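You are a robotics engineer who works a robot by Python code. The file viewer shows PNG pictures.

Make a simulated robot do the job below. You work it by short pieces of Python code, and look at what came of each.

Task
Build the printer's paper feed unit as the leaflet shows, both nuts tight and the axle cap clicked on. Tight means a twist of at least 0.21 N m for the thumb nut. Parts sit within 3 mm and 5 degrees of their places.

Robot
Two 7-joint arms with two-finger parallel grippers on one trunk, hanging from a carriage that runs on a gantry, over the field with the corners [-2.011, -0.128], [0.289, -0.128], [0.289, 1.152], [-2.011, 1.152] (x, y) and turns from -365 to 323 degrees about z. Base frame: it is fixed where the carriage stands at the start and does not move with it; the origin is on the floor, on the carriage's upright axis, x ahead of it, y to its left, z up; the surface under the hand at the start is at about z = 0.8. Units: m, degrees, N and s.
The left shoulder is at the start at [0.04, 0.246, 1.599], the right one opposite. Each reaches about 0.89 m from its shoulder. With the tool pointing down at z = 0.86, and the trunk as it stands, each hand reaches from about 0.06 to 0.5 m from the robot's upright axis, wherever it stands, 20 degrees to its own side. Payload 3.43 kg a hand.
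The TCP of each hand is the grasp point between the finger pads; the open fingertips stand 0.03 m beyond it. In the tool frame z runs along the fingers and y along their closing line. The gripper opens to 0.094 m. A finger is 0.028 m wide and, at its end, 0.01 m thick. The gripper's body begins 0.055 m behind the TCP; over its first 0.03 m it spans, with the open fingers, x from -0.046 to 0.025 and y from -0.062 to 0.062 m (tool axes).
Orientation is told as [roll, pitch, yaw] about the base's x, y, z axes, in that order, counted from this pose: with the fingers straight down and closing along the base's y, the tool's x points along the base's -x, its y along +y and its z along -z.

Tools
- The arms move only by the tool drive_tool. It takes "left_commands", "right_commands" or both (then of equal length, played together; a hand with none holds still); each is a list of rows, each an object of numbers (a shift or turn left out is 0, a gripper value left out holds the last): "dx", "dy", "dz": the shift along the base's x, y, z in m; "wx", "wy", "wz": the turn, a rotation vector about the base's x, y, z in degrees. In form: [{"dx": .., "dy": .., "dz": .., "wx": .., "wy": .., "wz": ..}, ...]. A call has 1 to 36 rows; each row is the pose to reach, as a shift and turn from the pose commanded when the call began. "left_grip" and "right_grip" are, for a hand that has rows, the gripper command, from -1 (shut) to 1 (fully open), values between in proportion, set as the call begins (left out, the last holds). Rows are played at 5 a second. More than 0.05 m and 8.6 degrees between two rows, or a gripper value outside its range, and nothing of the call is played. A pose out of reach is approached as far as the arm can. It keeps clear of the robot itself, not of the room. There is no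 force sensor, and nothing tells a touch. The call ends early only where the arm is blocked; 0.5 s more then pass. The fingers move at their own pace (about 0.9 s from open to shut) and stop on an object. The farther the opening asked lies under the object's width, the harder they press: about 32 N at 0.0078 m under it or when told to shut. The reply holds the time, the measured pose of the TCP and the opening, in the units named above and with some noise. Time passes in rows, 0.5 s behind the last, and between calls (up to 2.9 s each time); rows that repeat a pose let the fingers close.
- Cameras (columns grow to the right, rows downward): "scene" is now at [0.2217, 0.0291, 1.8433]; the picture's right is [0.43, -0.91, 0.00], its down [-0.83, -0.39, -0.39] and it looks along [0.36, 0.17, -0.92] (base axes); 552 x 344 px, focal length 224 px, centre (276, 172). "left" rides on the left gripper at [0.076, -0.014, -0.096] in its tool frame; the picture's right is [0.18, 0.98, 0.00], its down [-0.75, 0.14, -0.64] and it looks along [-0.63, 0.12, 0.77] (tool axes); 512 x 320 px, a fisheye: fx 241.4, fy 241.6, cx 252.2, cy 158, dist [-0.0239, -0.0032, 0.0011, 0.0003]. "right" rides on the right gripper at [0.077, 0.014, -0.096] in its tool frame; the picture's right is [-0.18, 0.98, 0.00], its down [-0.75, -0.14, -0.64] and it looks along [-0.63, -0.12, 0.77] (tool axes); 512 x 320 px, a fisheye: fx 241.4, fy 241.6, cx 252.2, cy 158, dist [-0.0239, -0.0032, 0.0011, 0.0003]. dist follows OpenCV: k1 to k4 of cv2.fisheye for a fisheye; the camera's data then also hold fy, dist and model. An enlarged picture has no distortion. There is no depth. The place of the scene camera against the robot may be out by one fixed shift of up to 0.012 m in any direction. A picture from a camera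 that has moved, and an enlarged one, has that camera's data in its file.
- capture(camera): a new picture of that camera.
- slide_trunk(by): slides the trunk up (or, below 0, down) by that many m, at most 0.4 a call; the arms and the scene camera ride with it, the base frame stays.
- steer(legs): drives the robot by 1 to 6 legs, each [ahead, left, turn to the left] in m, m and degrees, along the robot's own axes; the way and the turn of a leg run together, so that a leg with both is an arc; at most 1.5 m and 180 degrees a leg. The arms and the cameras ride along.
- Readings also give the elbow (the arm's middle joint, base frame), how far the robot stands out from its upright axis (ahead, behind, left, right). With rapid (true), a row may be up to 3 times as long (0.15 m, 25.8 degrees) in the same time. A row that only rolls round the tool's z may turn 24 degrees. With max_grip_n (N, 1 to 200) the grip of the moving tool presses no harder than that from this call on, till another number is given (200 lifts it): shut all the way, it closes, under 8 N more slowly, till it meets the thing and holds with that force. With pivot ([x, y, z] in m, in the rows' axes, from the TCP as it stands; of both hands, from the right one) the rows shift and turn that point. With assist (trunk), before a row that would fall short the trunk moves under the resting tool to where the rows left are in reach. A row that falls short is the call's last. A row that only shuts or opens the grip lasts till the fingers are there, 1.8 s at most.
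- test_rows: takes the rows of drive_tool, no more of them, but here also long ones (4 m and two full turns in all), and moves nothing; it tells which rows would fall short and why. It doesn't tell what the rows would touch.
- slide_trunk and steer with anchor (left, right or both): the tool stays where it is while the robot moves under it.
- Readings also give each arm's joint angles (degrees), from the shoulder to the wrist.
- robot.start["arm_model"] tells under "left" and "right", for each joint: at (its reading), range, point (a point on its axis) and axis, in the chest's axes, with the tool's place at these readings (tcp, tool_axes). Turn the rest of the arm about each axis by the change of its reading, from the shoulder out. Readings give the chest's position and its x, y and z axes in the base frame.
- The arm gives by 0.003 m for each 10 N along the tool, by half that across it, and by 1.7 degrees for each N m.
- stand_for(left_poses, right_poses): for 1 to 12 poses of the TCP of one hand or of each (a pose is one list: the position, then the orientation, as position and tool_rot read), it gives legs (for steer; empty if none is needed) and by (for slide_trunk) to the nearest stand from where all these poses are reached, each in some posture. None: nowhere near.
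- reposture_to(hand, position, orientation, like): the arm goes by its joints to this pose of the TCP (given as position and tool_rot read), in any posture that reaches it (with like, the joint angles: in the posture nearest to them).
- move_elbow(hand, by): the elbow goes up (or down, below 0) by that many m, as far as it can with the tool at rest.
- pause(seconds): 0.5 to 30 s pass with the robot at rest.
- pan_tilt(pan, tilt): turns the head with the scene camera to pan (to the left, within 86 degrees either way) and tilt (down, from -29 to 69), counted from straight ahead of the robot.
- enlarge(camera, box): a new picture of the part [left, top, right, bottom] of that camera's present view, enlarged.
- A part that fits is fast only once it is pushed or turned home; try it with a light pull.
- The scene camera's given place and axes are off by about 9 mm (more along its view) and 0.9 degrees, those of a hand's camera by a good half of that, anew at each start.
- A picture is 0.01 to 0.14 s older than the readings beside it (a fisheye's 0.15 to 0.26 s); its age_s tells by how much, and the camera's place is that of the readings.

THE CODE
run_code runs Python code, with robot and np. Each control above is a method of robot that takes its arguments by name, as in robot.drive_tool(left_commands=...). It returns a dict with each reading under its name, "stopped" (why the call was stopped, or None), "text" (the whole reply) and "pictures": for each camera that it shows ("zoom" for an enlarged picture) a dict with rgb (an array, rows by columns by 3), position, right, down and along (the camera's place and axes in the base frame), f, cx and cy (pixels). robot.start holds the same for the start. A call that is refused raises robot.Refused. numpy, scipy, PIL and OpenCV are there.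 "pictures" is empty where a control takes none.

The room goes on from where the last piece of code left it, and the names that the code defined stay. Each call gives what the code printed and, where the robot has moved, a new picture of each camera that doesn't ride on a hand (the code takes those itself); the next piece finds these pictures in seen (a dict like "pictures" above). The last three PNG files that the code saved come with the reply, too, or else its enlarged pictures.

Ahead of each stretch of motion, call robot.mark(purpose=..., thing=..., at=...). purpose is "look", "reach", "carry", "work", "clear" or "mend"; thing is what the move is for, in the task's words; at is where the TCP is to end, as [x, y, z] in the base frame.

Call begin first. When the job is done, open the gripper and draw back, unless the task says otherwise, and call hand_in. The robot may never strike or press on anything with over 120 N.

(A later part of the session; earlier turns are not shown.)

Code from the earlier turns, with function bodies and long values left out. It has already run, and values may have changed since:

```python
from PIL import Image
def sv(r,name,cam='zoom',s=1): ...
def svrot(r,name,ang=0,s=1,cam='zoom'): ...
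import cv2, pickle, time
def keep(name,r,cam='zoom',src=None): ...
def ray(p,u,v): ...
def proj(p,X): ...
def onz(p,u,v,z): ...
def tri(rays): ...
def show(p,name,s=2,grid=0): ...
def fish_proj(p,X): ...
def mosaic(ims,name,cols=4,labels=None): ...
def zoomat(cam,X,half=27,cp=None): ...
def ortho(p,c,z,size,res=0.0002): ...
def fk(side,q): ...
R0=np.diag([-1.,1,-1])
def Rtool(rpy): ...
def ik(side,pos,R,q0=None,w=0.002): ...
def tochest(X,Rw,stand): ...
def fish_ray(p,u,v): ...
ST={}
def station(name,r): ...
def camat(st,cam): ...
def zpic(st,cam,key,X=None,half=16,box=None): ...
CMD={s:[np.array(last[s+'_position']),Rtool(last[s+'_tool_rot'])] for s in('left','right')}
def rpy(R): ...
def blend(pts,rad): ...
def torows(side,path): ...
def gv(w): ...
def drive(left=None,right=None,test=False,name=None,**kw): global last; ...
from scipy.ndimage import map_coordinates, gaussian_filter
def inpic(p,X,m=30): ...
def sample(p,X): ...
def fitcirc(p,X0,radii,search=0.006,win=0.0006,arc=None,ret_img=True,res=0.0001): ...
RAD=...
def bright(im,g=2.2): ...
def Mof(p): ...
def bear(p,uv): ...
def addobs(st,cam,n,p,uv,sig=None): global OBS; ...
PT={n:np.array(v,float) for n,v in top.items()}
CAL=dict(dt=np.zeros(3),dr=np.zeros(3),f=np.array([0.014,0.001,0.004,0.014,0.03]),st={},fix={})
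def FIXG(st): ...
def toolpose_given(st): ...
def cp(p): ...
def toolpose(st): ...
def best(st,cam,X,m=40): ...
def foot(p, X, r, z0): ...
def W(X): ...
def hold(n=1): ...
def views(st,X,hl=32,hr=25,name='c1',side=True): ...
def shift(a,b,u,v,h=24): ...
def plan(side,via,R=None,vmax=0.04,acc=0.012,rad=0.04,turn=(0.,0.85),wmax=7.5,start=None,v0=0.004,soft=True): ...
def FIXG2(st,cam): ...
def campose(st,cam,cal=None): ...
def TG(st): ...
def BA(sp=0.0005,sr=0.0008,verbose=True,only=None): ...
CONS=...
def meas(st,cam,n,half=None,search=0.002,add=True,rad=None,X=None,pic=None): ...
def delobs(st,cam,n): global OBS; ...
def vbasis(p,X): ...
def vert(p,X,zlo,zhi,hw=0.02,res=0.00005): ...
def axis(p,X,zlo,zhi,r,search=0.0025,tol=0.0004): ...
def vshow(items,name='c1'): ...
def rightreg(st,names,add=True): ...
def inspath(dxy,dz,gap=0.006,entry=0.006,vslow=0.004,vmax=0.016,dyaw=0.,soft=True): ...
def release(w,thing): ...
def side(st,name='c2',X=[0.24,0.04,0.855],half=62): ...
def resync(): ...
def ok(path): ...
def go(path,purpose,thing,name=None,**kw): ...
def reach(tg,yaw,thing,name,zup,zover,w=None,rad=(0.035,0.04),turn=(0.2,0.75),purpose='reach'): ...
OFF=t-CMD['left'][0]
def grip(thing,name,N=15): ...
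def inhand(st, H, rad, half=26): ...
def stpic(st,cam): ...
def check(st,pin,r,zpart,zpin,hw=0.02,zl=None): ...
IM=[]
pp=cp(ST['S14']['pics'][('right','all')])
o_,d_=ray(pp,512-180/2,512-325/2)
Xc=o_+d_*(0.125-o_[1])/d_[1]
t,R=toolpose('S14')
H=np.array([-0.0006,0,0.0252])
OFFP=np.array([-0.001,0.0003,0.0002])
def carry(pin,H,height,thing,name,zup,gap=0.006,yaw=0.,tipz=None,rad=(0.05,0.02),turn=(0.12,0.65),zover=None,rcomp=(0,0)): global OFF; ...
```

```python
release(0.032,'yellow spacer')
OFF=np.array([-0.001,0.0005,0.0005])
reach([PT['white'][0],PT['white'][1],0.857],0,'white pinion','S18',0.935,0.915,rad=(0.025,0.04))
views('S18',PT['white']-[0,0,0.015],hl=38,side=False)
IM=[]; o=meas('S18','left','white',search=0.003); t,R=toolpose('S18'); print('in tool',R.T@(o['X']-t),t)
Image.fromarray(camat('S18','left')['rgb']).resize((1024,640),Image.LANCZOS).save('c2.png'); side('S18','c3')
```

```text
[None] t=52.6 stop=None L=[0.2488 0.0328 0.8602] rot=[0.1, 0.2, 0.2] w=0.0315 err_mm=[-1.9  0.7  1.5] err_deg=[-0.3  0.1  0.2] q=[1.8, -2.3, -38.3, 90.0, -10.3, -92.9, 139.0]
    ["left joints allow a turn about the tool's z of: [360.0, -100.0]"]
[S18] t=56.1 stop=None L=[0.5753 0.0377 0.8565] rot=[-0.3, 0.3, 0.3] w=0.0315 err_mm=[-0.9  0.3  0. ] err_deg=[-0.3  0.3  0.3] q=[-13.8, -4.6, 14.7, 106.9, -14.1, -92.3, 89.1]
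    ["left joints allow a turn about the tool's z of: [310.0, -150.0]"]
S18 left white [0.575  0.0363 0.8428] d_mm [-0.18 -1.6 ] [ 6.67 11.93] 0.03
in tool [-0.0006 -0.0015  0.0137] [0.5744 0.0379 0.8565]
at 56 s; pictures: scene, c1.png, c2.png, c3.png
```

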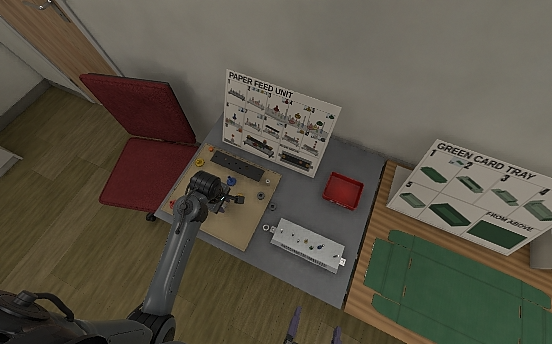

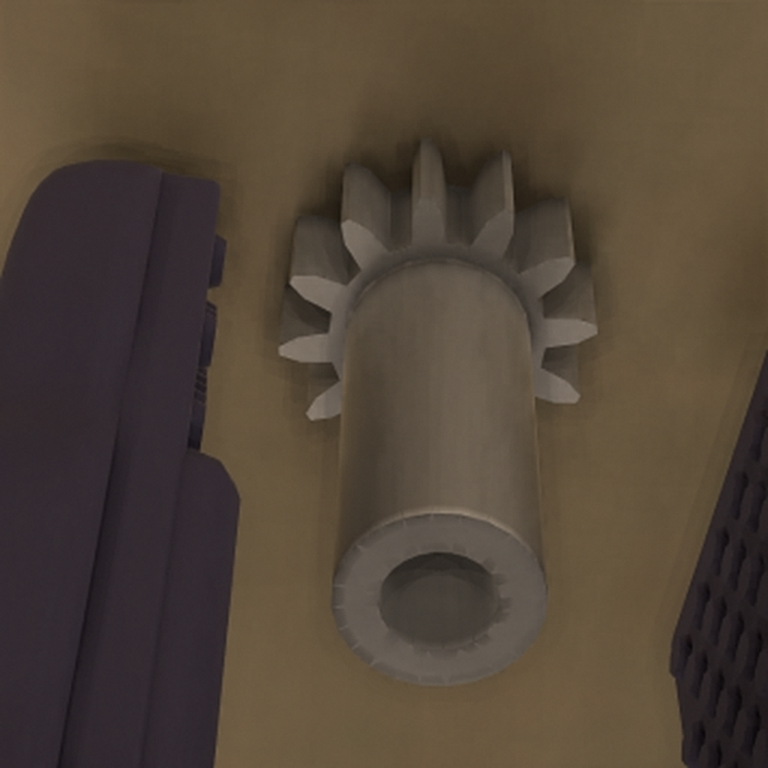

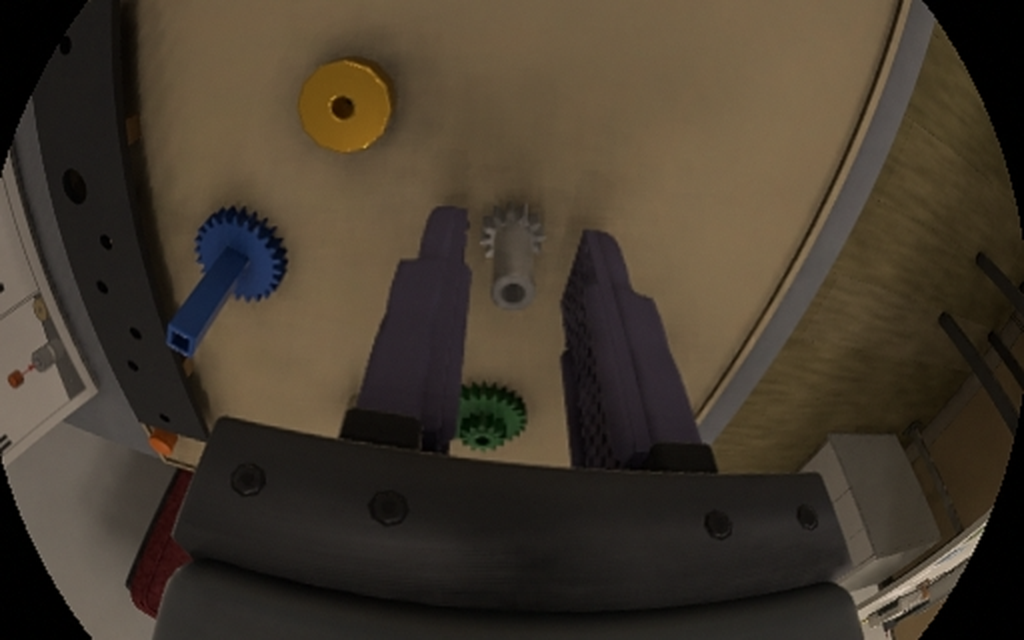

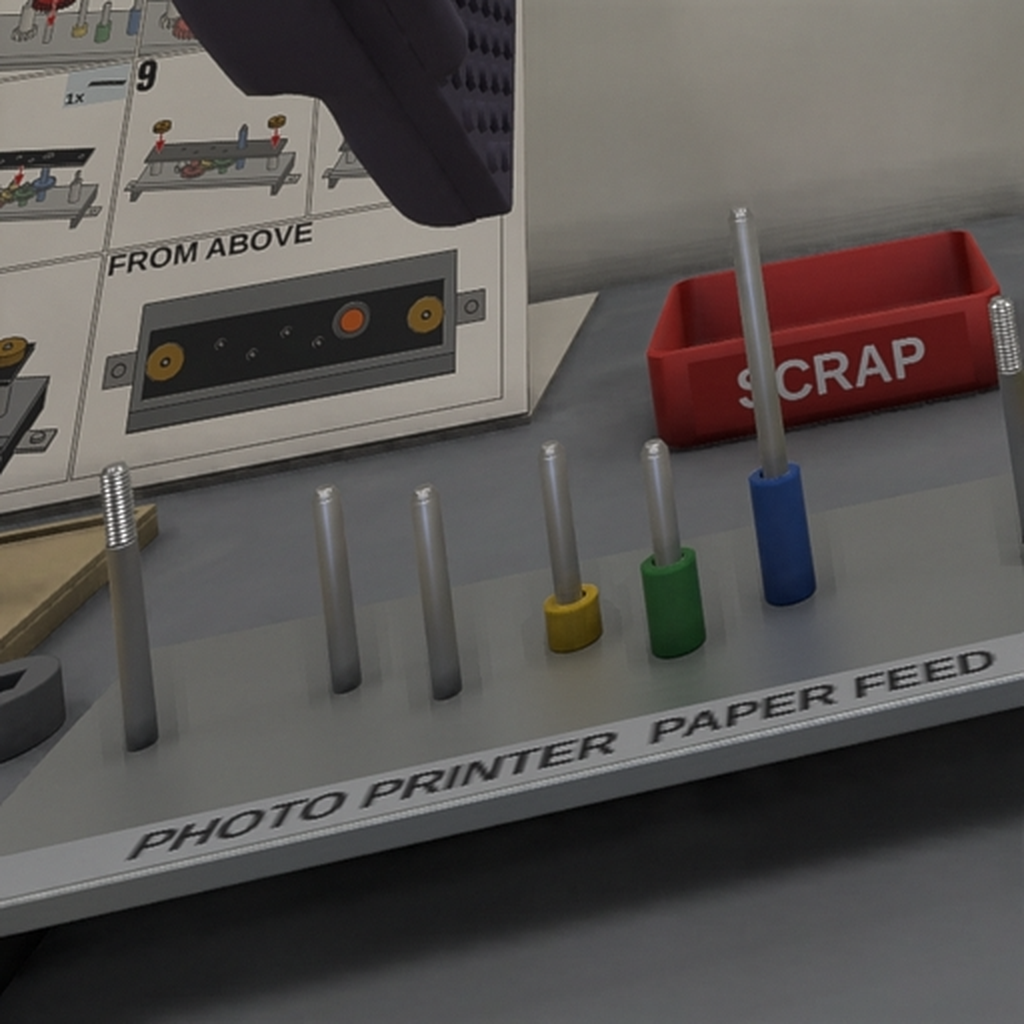

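```python
for n in ['nut2','green','h3','h4','h5']: meas('S18','left',n,search=0.004)
zpic('S18','left','bluegear',[0.600,-0.06,0.828],42); zpic('S18','left','greengear',[0.6687,0.0429,0.818],24); zpic('S18','left','nutfull',PT['nut2'],30)
BA(verbose=False); print(CAL['st']['S18'],PT['white'],PT['green'])
t,R=toolpose('S18'); H=R.T@(PT['white']-t); print('top in tool',H,t); OFF=t-CMD['left'][0]; print(OFF)
def grip(thing,name,N=15,shift=None):
    robot.mark(purpose='reach',thing=thing,at=[float(x) for x in CMD['left'][0]+OFF])
    if shift is None: return drive(hold(1),name=name,left_grip=-1,max_grip_n=N)
    P=(CMD['left'][0]+shift,CMD['left'][1].copy())
    return drive([P,P],name=name,left_grip=-1,max_grip_n=N)
grip('white pinion','S19',shift=R@np.array([0,H[1],0])); h=inhand('S19',H*[1,0,1],RAD['white']); mosaic(IM,'c2',4); views('S19',PT['white']-[0,0,0.015],hl=38,side=False)
```

```text
S18 left nut2 [ 0.5376 -0.0182  0.8198] d_mm [-0.12 -1.41] [6.73] 0.014
S18 left green [0.6701 0.0419 0.8232] d_mm [ 1.44 -1.12] [6.79] 0.023
S18 left h3 [ 0.6172 -0.1355  0.8219] d_mm [-0.45 -1.04] [7.47] 0.003
S18 left h4 [ 0.5929 -0.1231  0.8217] d_mm [-0.3  -1.13] [7.48] 0.001
S18 left h5 [ 0.5682 -0.1352  0.8218] d_mm [-0.32 -1.09] [15.77] 0.023
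BA dt mm [ 0.05 -3.36  6.97] [0.23 0.15 0.26] dr deg [ 0.294 -0.022  0.246] cost 27.0 538 []
[ 0.      0.0013  0.0002 -0.0003 -0.0001  0.0003] [0.5753 0.0377 0.8426] [0.668  0.0429 0.8249]
top in tool [-0.001  -0.0014  0.0141] [0.5744 0.0392 0.8566]
[-0.0017  0.0017  0.0001]
[S19] t=57.5 stop=None L=[0.575  0.0371 0.8579] rot=[-0.3, 0.3, 0.3] w=0.0119 err_mm=[-1.2  1.1  1.4] err_deg=[-0.3  0.3  0.3] q=[-13.4, -4.6, 14.8, 106.8, -14.1, -92.5, 89.0]
    ["left joints allow a turn about the tool's z of: [310.0, -150.0]"]
in hand [-0.62  1.52 14.05] [ 6.76 11.94] 0.024
at 57 s; pictures: scene, c2.png, c1.png
```

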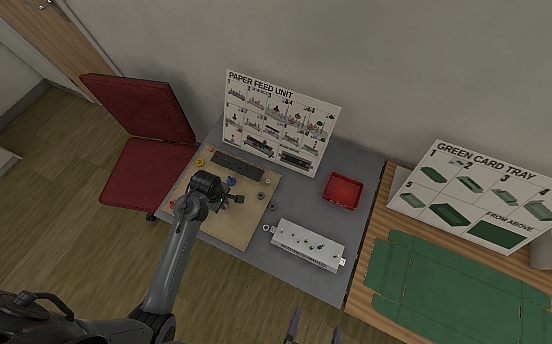

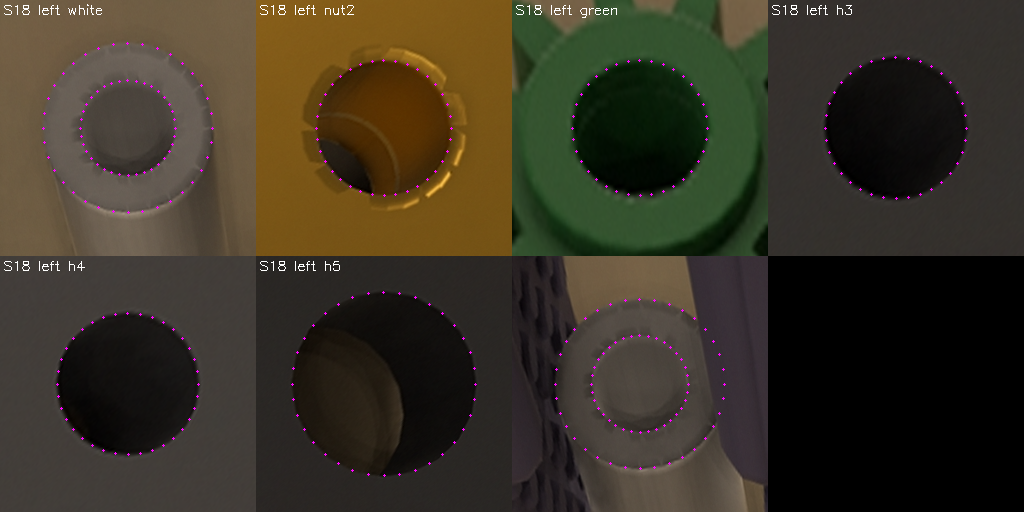

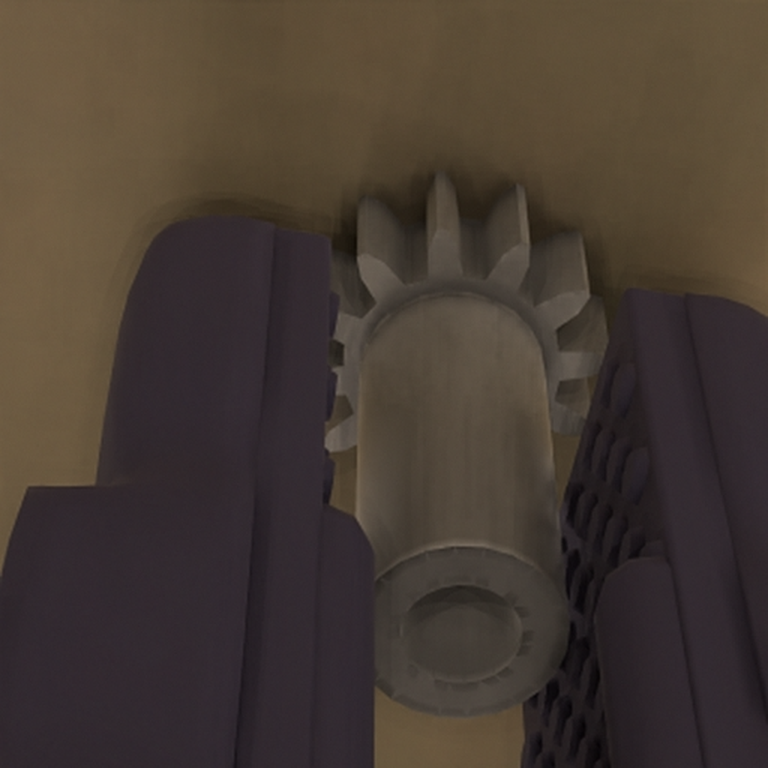

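```python
c_=robot.capture(camera='left'); print(c_['pictures']['left']['age_s'],c_['pictures']['left']['position'],camat('S19','left')['position'])
IM=[]; h=inhand('S19',H*[1,0,1],RAD['white']); views('S19',PT['white']-[0,0,0.015],hl=38,side=False)
```

```text
0.174 [0.5002 0.0229 0.9535] [0.5002 0.0229 0.9535]
in hand [-0.62  1.52 14.05] [ 6.76 11.94] 0.025
at 57 s; pictures: c1.png
```

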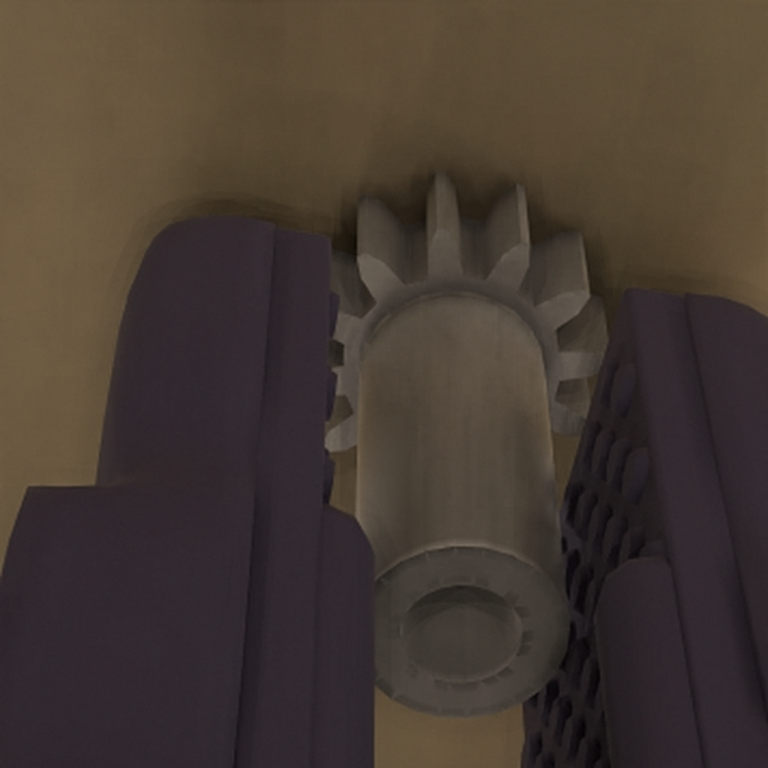

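```python
H=np.array([-0.0008,0,0.0141]); OFFP=np.array([-0.0015,0.0003,0.0004])
carry('p1',H,0.0358,'white pinion','S20',0.948,gap=0.006,rcomp=(0.3,-0.1))
IM=[]; h=inhand('S20',H,RAD['white'])
d=check('S20','p1',0.0059,(0.8845,0.889),(0.852,0.864),zl=(0.832,0.848))
```

```text
[S20] t=60.6 stop=None L=[0.2989 0.0317 0.9232] rot=[0.2, 0.1, 0.2] w=0.0112 err_mm=[-0.6 -0.1  0.3] err_deg=[-0.1  0.2  0.2] q=[-3.2, -2.2, -29.9, 104.9, -14.0, -103.8, 133.8]
    ["left joints allow a turn about the tool's z of: [70.0, -90.0]"]
in hand [-0.58 -0.04 14.1 ] [ 6.81 11.99] 0.038
side: pin [-0.0001  0.0059] part [0.0006 0.012 ]  left: pin [0.0004 0.0058] part(pred) 0.00055
move by mm [0.7  0.35] | by readings [-0.06  0.55] tool [0.298  0.0314 0.923 ]
at 61 s; pictures: scene, c1.png
```

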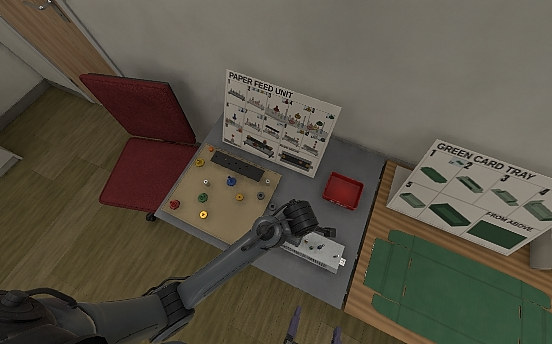

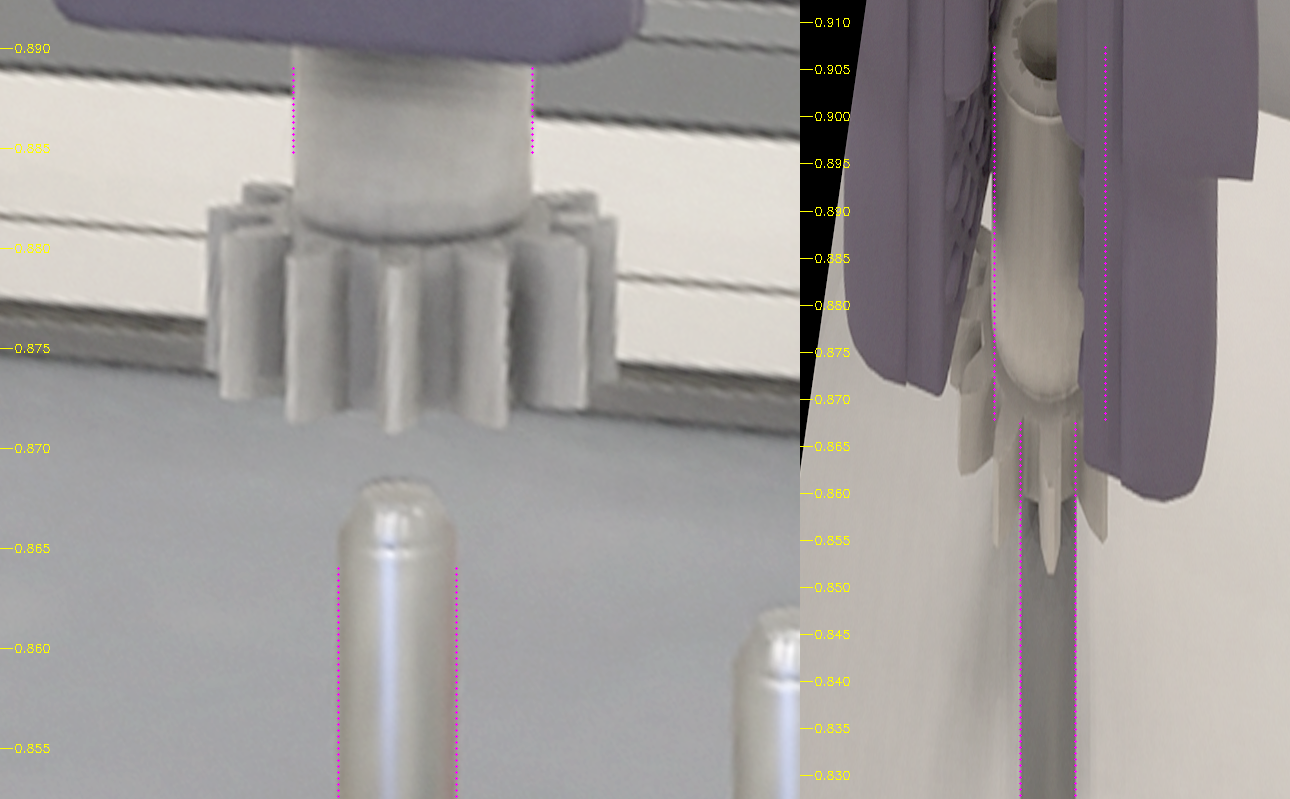

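```python
go(inspath([0.0007,0.0003],0.0484,gap=0.006),'carry','white pinion','S21')
views('S21',[PT['p1'][0],PT['p1'][1],0.842],hl=44,hr=22)
CONS.append(lambda D:np.array([D['red'][2]-D['white'][2]])/0.0002)
IM=[]; meas('S21','scene','red',search=0.004); BA(verbose=False); print(PT['red'])
```

```text
[S21] t=62.9 stop=None L=[0.2986 0.0317 0.8757] rot=[0.2, 0.1, 0.2] w=0.0112 err_mm=[-1.6 -0.4  1.2] err_deg=[-0.1  0.2  0.2] q=[-2.8, -0.2, -31.2, 98.1, -13.0, -96.1, 134.4]
    ["left joints allow a turn about the tool's z of: [130.0, -100.0]"]
S21 scene red [0.7501 0.1103 0.8451] d_mm [ 0.81 -0.11] [ 6.79 11.99] 0.058
BA dt mm [ 0.05 -3.36  6.97] [0.23 0.15 0.26] dr deg [ 0.294 -0.022  0.246] cost 28.1 542 []
[0.7509 0.1104 0.8426]
at 63 s; pictures: scene, c1.png
```

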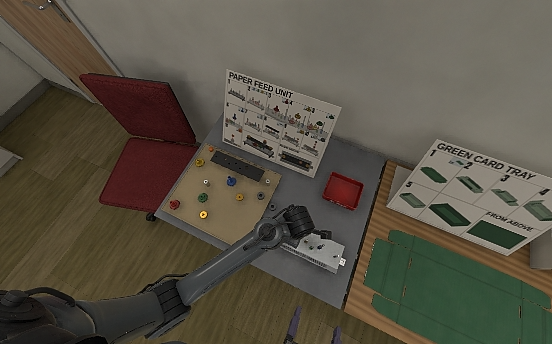

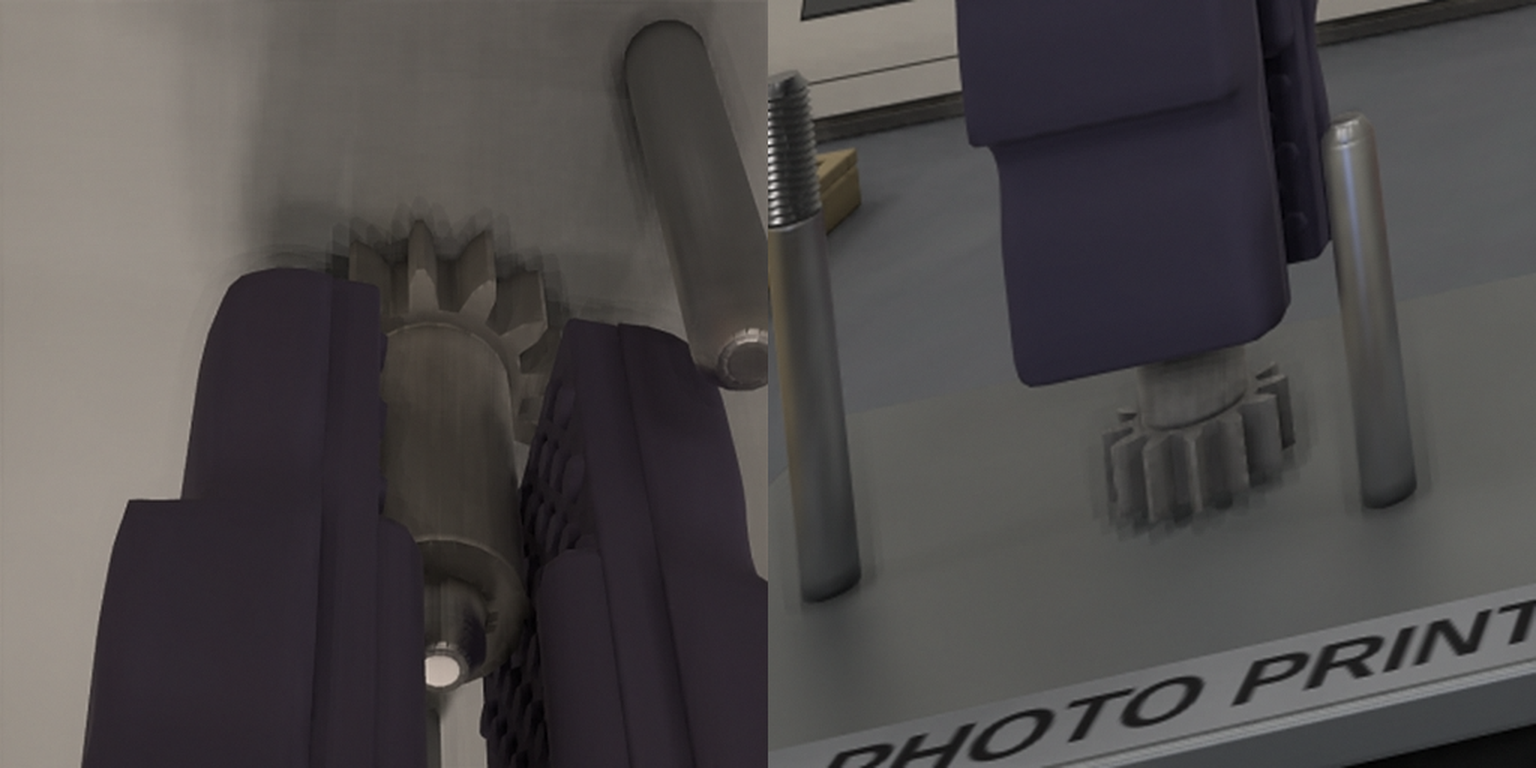

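```python
release(0.032,'white pinion')
OFF=np.array([-0.0012,0.0005,0.0003])
reach([PT['red'][0],PT['red'][1],0.8595],0,'red gear','S22',0.94,0.915,rad=(0.025,0.04))
views('S22',PT['red']-[0,0,0.015],hl=50,side=False)
IM=[]; o=meas('S22','left','red',search=0.004); t,R=toolpose('S22'); print('in tool',R.T@(o['X']-t),t)
Image.fromarray(camat('S22','left')['rgb']).resize((1024,640),Image.LANCZOS).save('c2.png'); side('S22','c3')
```

```text
[None] t=63.7 stop=None L=[0.2986 0.0317 0.8757] rot=[0.2, 0.1, 0.2] w=0.0323 err_mm=[-1.6 -0.4  1.2] err_deg=[-0.1  0.2  0.2] q=[-2.8, -0.2, -31.2, 98.1, -12.9, -96.1, 134.4]
    ["left joints allow a turn about the tool's z of: [130.0, -100.0]"]
[S22] t=67.4 stop=None L=[0.7502 0.1098 0.861 ] rot=[-0.3, 0.2, 0.1] w=0.0323 err_mm=[-1.9 -0.1  1.8] err_deg=[-0.3  0.2  0.1] q=[-6.8, -8.9, 48.0, 104.5, -9.1, -93.4, 50.7]
    ["left joints allow a turn about the tool's z of: [270.0, -180.0]"]
S22 left red [0.749  0.1101 0.8426] d_mm [-1.93 -0.22] [ 6.71 11.87] 0.019
in tool [0.0009 0.0002 0.0177] [0.75   0.11   0.8603]
at 67 s; pictures: scene, c1.png, c2.png, c3.png
```

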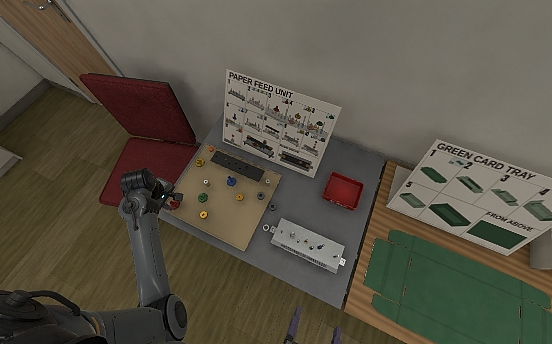

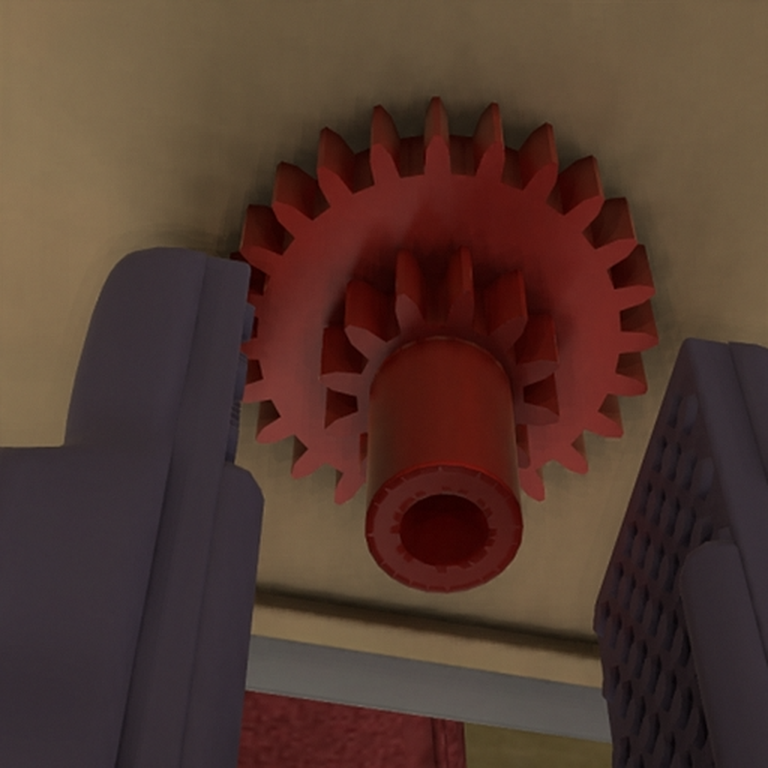

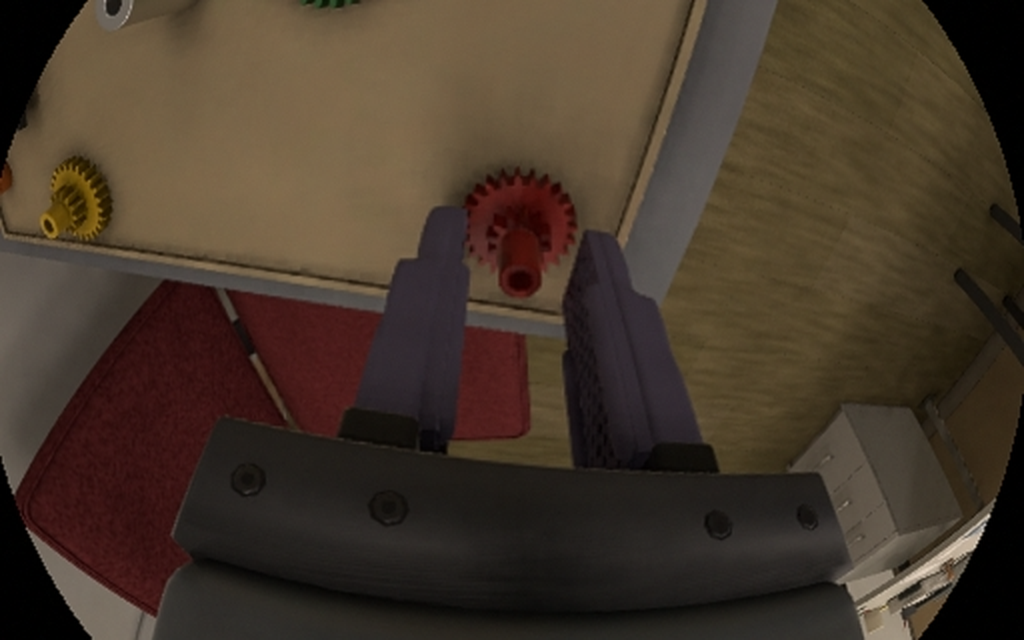

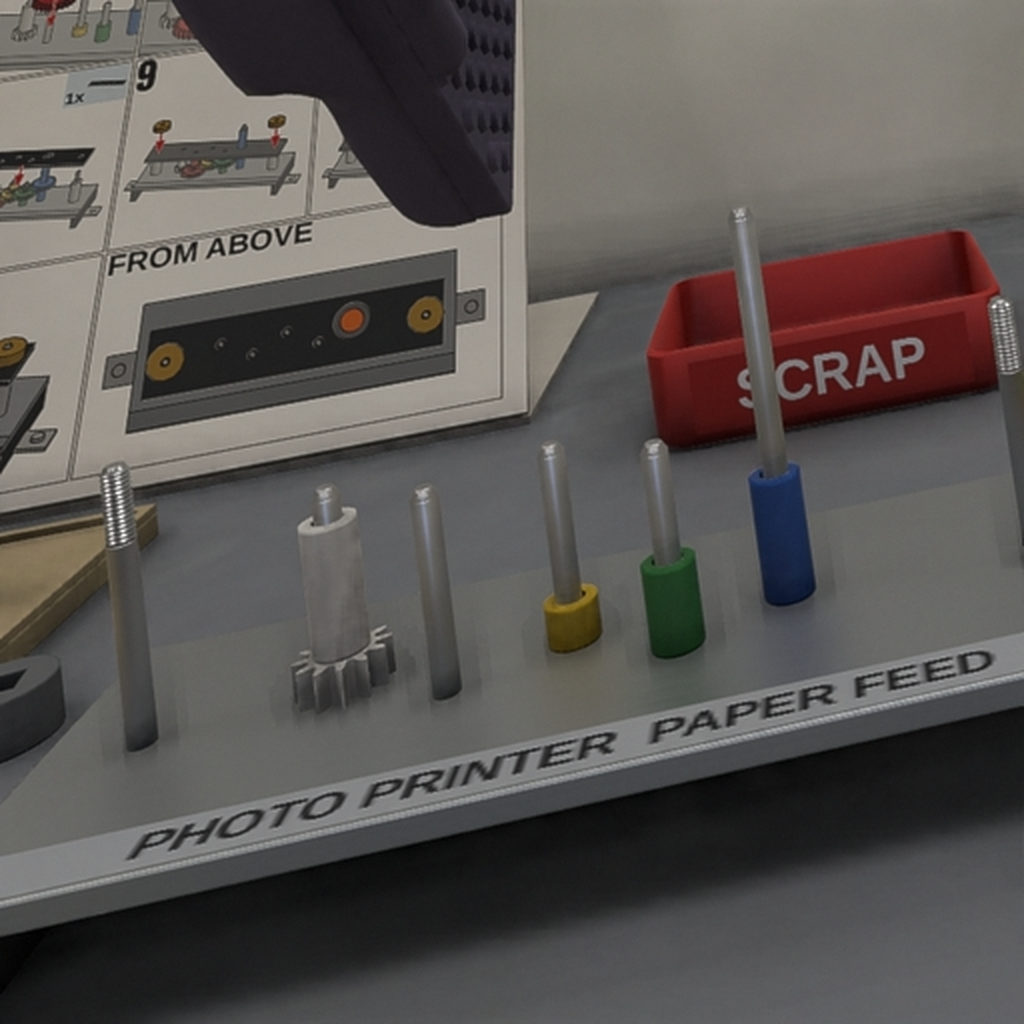

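```python
meas('S22','left','yel',search=0.004); BA(verbose=False); print(CAL['st']['S22'],PT['red'])
t,R=toolpose('S22'); H=R.T@(PT['red']-t); print('top in tool',H,t); OFF=t-CMD['left'][0]; print(OFF)
grip('red gear','S23'); IM=[]; h=inhand('S23',H*[1,0,1],RAD['red'])
def gearview(p,C,z,rt,N,phase=None,size=700,arc=None):
    # ortho view at the top of the teeth; +x up, +y left. phase = angle (deg, base frame) of one tooth
    res=2*(rt+0.003)/size; O=bright(ortho(p,C,z,size*res+res/2,res)).copy()
    a=np.arange(0,360,0.25) if arc is None else np.arange(arc[0],arc[1],0.25)
    rr=np.linspace(rt-0.0022,rt-0.0008,8); X=np.stack([C[0]+np.cos(np.radians(a))[:,None]*rr,C[1]+np.sin(np.radians(a))[:,None]*rr,np.full((len(a),8),z)],-1)
    V=sample(p,X).mean(1)
    a2=np.radians(a); Xi=np.stack([C[0]+np.cos(a2)*(rt-0.0038),C[1]+np.sin(a2)*(rt-0.0038),np.full(len(a),z)],-1); ref=gaussian_filter(sample(p,Xi),(12,0),mode='nearest')
    like=np.exp(-0.5*(np.linalg.norm(np.log(V+10)-np.log(ref+10),axis=1)/0.18)**2)
    F=((like-like.mean())*np.exp(1j*N*a2)).mean(); est=np.degrees(np.angle(F))/N
    ph=est if phase is None else phase
    for k in range(N):
        b=np.radians(ph+360*k/N); f=lambda r:(int(round(size/2-0.5-r*np.sin(b)/res)),int(round(size/2-0.5-r*np.cos(b)/res)))
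        cv2.line(O,f(rt-0.0035),f(rt+0.0006),(0,255,255),1)
    return est,abs(F),O
t,R=toolpose('S23'); Xr=t+R@h
p=cp(zpic('S23','left','gear',Xr-[0,0,0.025],40)); e1=gearview(p,Xr,Xr[2]-0.0275,0.0203,26,arc=(150,230))
p0=cp(ST['S22']['pics'][('left','v')]); e0=gearview(p0,PT['red'],PT['red'][2]-0.0275,0.0203,26,arc=(90,240))
p=cp(zpic('S23','scene','w',[PT['p1'][0],PT['p1'][1],0.84],10)); e2=gearview(p,PT['p1'],0.8335,0.0102,12,arc=(0,180))
print(e0[:2],e1[:2],e2[:2]); mosaic([e0[2],e1[2],e2[2]],'e1',3)
```

```text
S22 left yel [ 0.7578 -0.0792  0.8336] d_mm [-1.84  0.72] [ 6.69 11.89] 0.002
BA dt mm [-0.03 -3.34  6.97] [0.23 0.14 0.26] dr deg [ 0.307 -0.003  0.245] cost 31.3 554 []
[ 0.0009  0.0001  0.0006 -0.0002 -0.0001  0.0003] [0.7503 0.1103 0.8426]
top in tool [0.0005 0.0003 0.0183] [0.7509 0.1101 0.8609]
[-0.0012  0.0002  0.0017]
[S23] t=69.1 stop=None L=[0.7501 0.1099 0.861 ] rot=[-0.3, 0.2, 0.1] w=0.0114 err_mm=[-2.   0.   1.8] err_deg=[-0.3  0.2  0.1] q=[-6.8, -8.9, 48.0, 104.5, -9.1, -93.4, 50.7]
    ["left joints allow a turn about the tool's z of: [270.0, -180.0]"]
in hand [-1.01  0.05 18.25] [ 6.78 12.  ] 0.032
(np.float64(-1.743615140809513), np.float64(0.12713035348917803)) (np.float64(-2.451479085777797), np.float64(0.20298120738904313)) (np.float64(-13.310402242847935), np.float64(0.07822914672661432))
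at 69 s; pictures: scene
```

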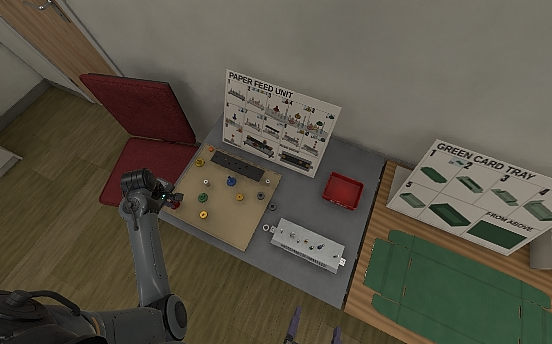

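View /workdir/runs/start0/e1.png

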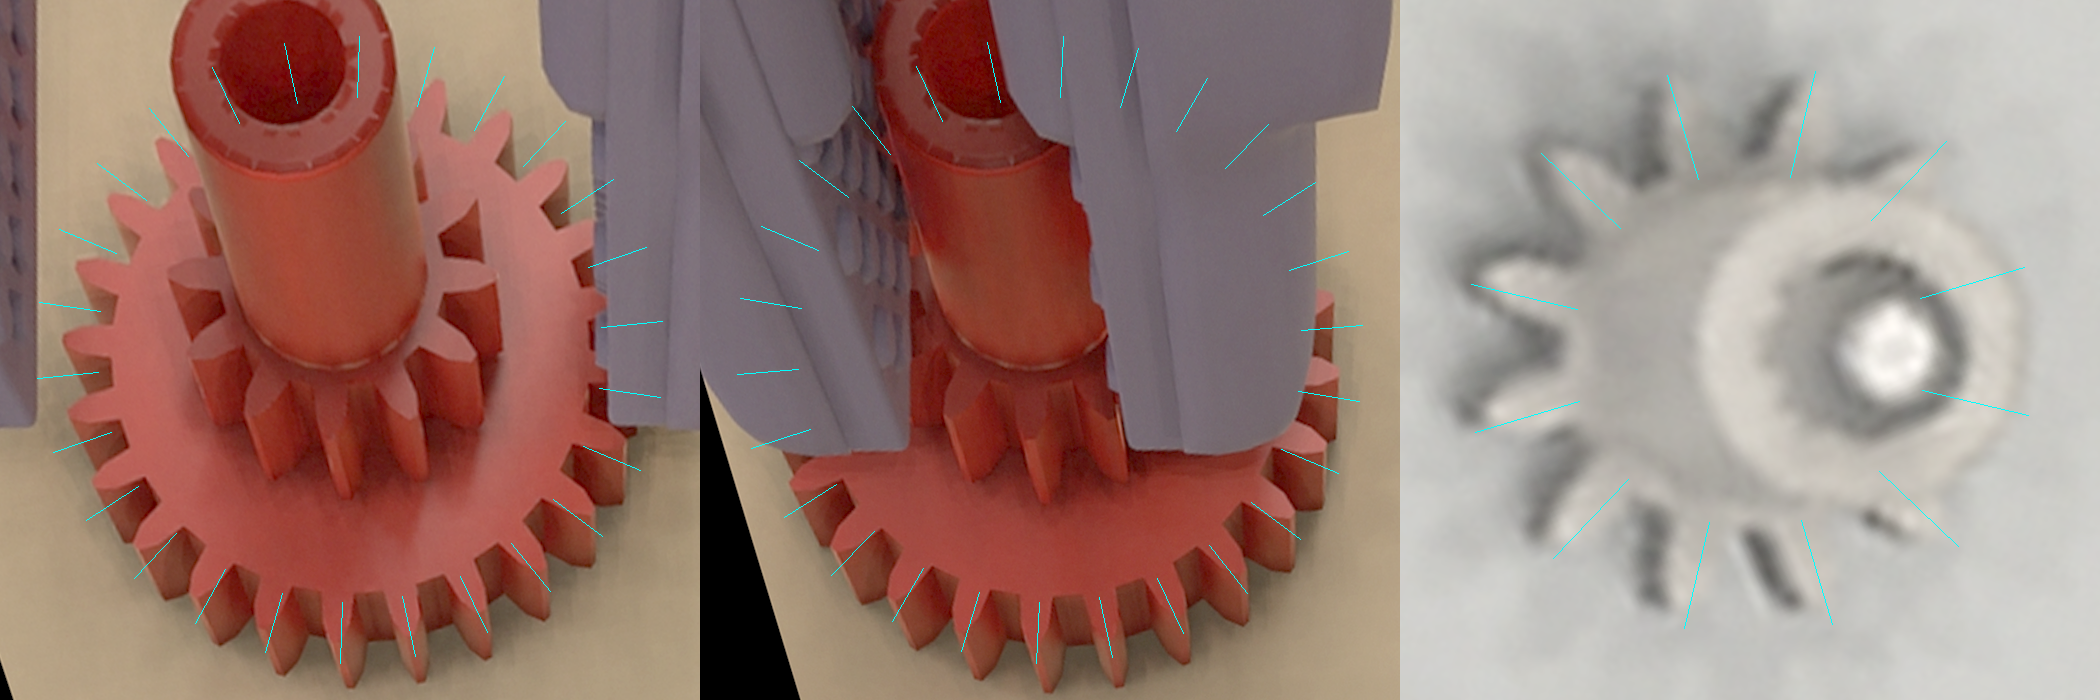

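```python
a=camat('S22','left')['rgb'];b=camat('S23','left')['rgb']
print('static shifts px',shift(a,b,40,102,24),shift(a,b,335,60,24),shift(a,b,120,150,24))
IM=[]; meas('S23','left','yel',search=0.004)
p=cp(ST['S23']['pics'][('left','gear')]); e1=gearview(p,Xr,Xr[2]-0.0275,0.0195,24,arc=(140,250))
e0=gearview(p0,PT['red'],PT['red'][2]-0.0275,0.0195,24,arc=(90,240))
pw=cp(ST['S21']['pics'][('left','v')]); 
e2=gearview(pw,PT['p1'],0.8335,0.0102,12,arc=(120,200))
print(e0[:2],e1[:2],e2[:2]); mosaic([e0[2],e1[2],e2[2]],'e1',3)
```

```text
static shifts px (array([0.31, 1.22]), 0.985) (array([ 2.07, -1.88]), 0.988) (array([0.63, 1.42]), 0.994)
S23 left yel [ 0.7589 -0.079   0.8338] d_mm [-0.14  0.75] [ 6.7  11.92] 0.007
(np.float64(-2.776538718785334), np.float64(0.23293288053830868)) (np.float64(-3.262578537542804), np.float64(0.22705140149414774)) (np.float64(-9.601401975245556), np.float64(0.09037918425446888))
at 69 s; pictures: none, as the robot has not moved
```

View /workdir/runs/start0/e1.png

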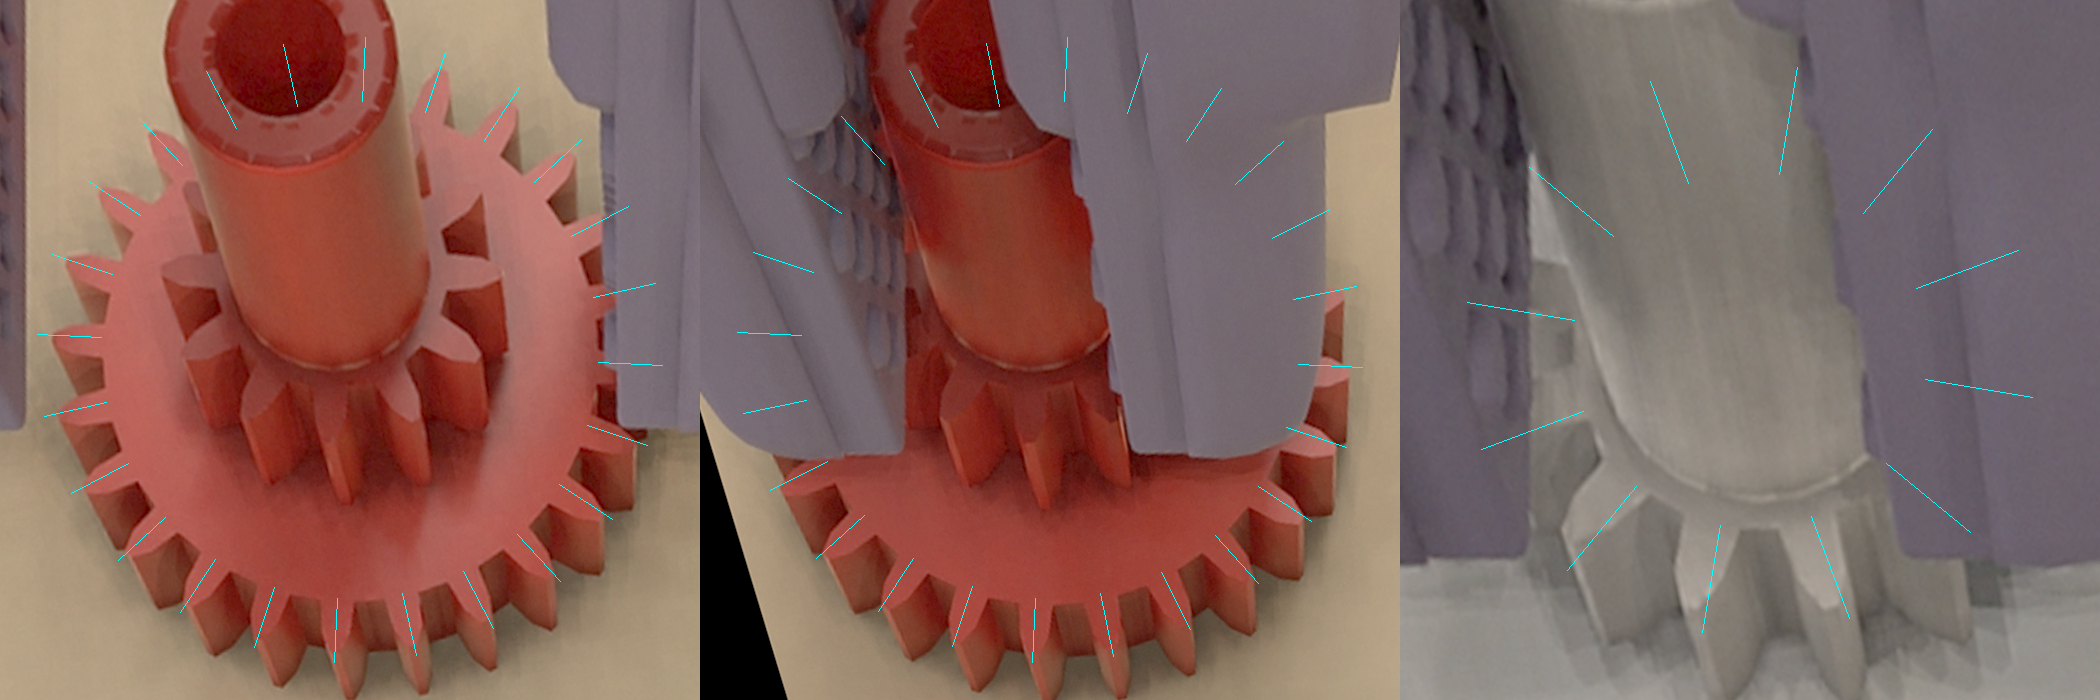

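```python
def toothpts(N,rt):
    r=np.array([rt-0.0031,rt-0.0025,rt-0.0019,rt-0.0013,rt-0.0008,rt-0.0003]); w=np.interp(r,[rt-0.0034,rt-0.0016,rt],[0.00098,0.00088,0.00028]); return r,w
def gearfit(p,C,z,rt,N,arc,free=0.0008,size=660,ph0=None):
    res=0.00005; sz=2*(rt+0.004); O=np.log(ortho(p,C,z,sz,res).astype(np.float32)+10); n=O.shape[0]
    gi=gaussian_filter(O,(2.5,2.5,0),order=(1,0,0)); gj=gaussian_filter(O,(2.5,2.5,0),order=(0,1,0))
    J=[(gi*gi).sum(-1),(gj*gj).sum(-1),(gi*gj).sum(-1)]; r,w=toothpts(N,rt); sl=np.gradient(w,r)
    def score(ph,dx,dy):
        a=np.radians(ph+360/N*np.arange(-N,2*N)); a=a[(a>=np.radians(arc[0]))&(a<np.radians(arc[1]))][:,None]; tot=[]
        for sg in(1,-1):
            x=dx+r*np.cos(a)-sg*w*np.sin(a); y=dy+r*np.sin(a)+sg*w*np.cos(a); b=a+np.pi/2+sg*np.arctan(sl)
            ij=[n/2-0.5-x/res,n/2-0.5-y/res]; q=[map_coordinates(M,ij,order=1) for M in J]
            tot.append(np.sqrt(np.maximum(q[0]*np.cos(b)**2+q[1]*np.sin(b)**2+2*q[2]*np.cos(b)*np.sin(b),0))**0.5)
        return float(np.mean(np.sqrt(tot[0].mean(1)*tot[1].mean(1))))
    n_=vbasis(p,C)[1]; phs=np.arange(-180/N,180/N,0.25*24/N) if ph0 is None else ph0+np.arange(-3,3,0.25)*24/N
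    b=max((score(ph,*(n_[:2]*d)),ph,d) for ph in phs for d in np.arange(-free,free+1e-6,0.0002))
    s,ph,d=b; c=np.array(C[:2])+n_[:2]*d
    res=2*(rt+0.003)/size; O=bright(ortho(p,c,z,size*res+res/2,res)).copy()
    for k in range(N):
        a=np.radians(ph+360*k/N)
        for sg in(1,-1):
            for r_,w_ in zip(r,w):
                x=r_*np.cos(a)-sg*w_*np.sin(a); y=r_*np.sin(a)+sg*w_*np.cos(a); cv2.circle(O,(int(round(size/2-0.5-y/res)),int(round(size/2-0.5-x/res))),1,(0,255,255),-1)
    print('gear phase',round(ph,2),'along-view shift mm',round(d*1000,2),'score',round(s,3)); return ph,O
p=cp(ST['S23']['pics'][('left','gear')]); a1,O1=gearfit(p,Xr,Xr[2]-0.028,0.0195,24,(130,260))
ps_=cp(ST['S23']['pics'][('scene','w')]); o=fitcirc(ps_,[PT['p1'][0],PT['p1'][1],0.8608],(0.006,),search=0.0015); print(o['X'],o['r'])
a2,O2=gearfit(ps_,o['X'],0.833,0.0103,12,(-20,200),free=0.0004)
pr_=cp(zpic('S23','right','w',[PT['p1'][0],PT['p1'][1],0.835],10)); a3,O3=gearfit(pr_,PT['p1'],0.833,0.0103,12,(20,200))
mosaic([O1,O2,O3],'e1',3)
```

```text
gear phase -3.5 along-view shift mm -0.2 score 0.329
[0.299  0.0324 0.8608] [0.0057]
gear phase -14.5 along-view shift mm 0.4 score 0.191
gear phase 13.0 along-view shift mm -0.4 score 0.273
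at 69 s; pictures: e1.png
```

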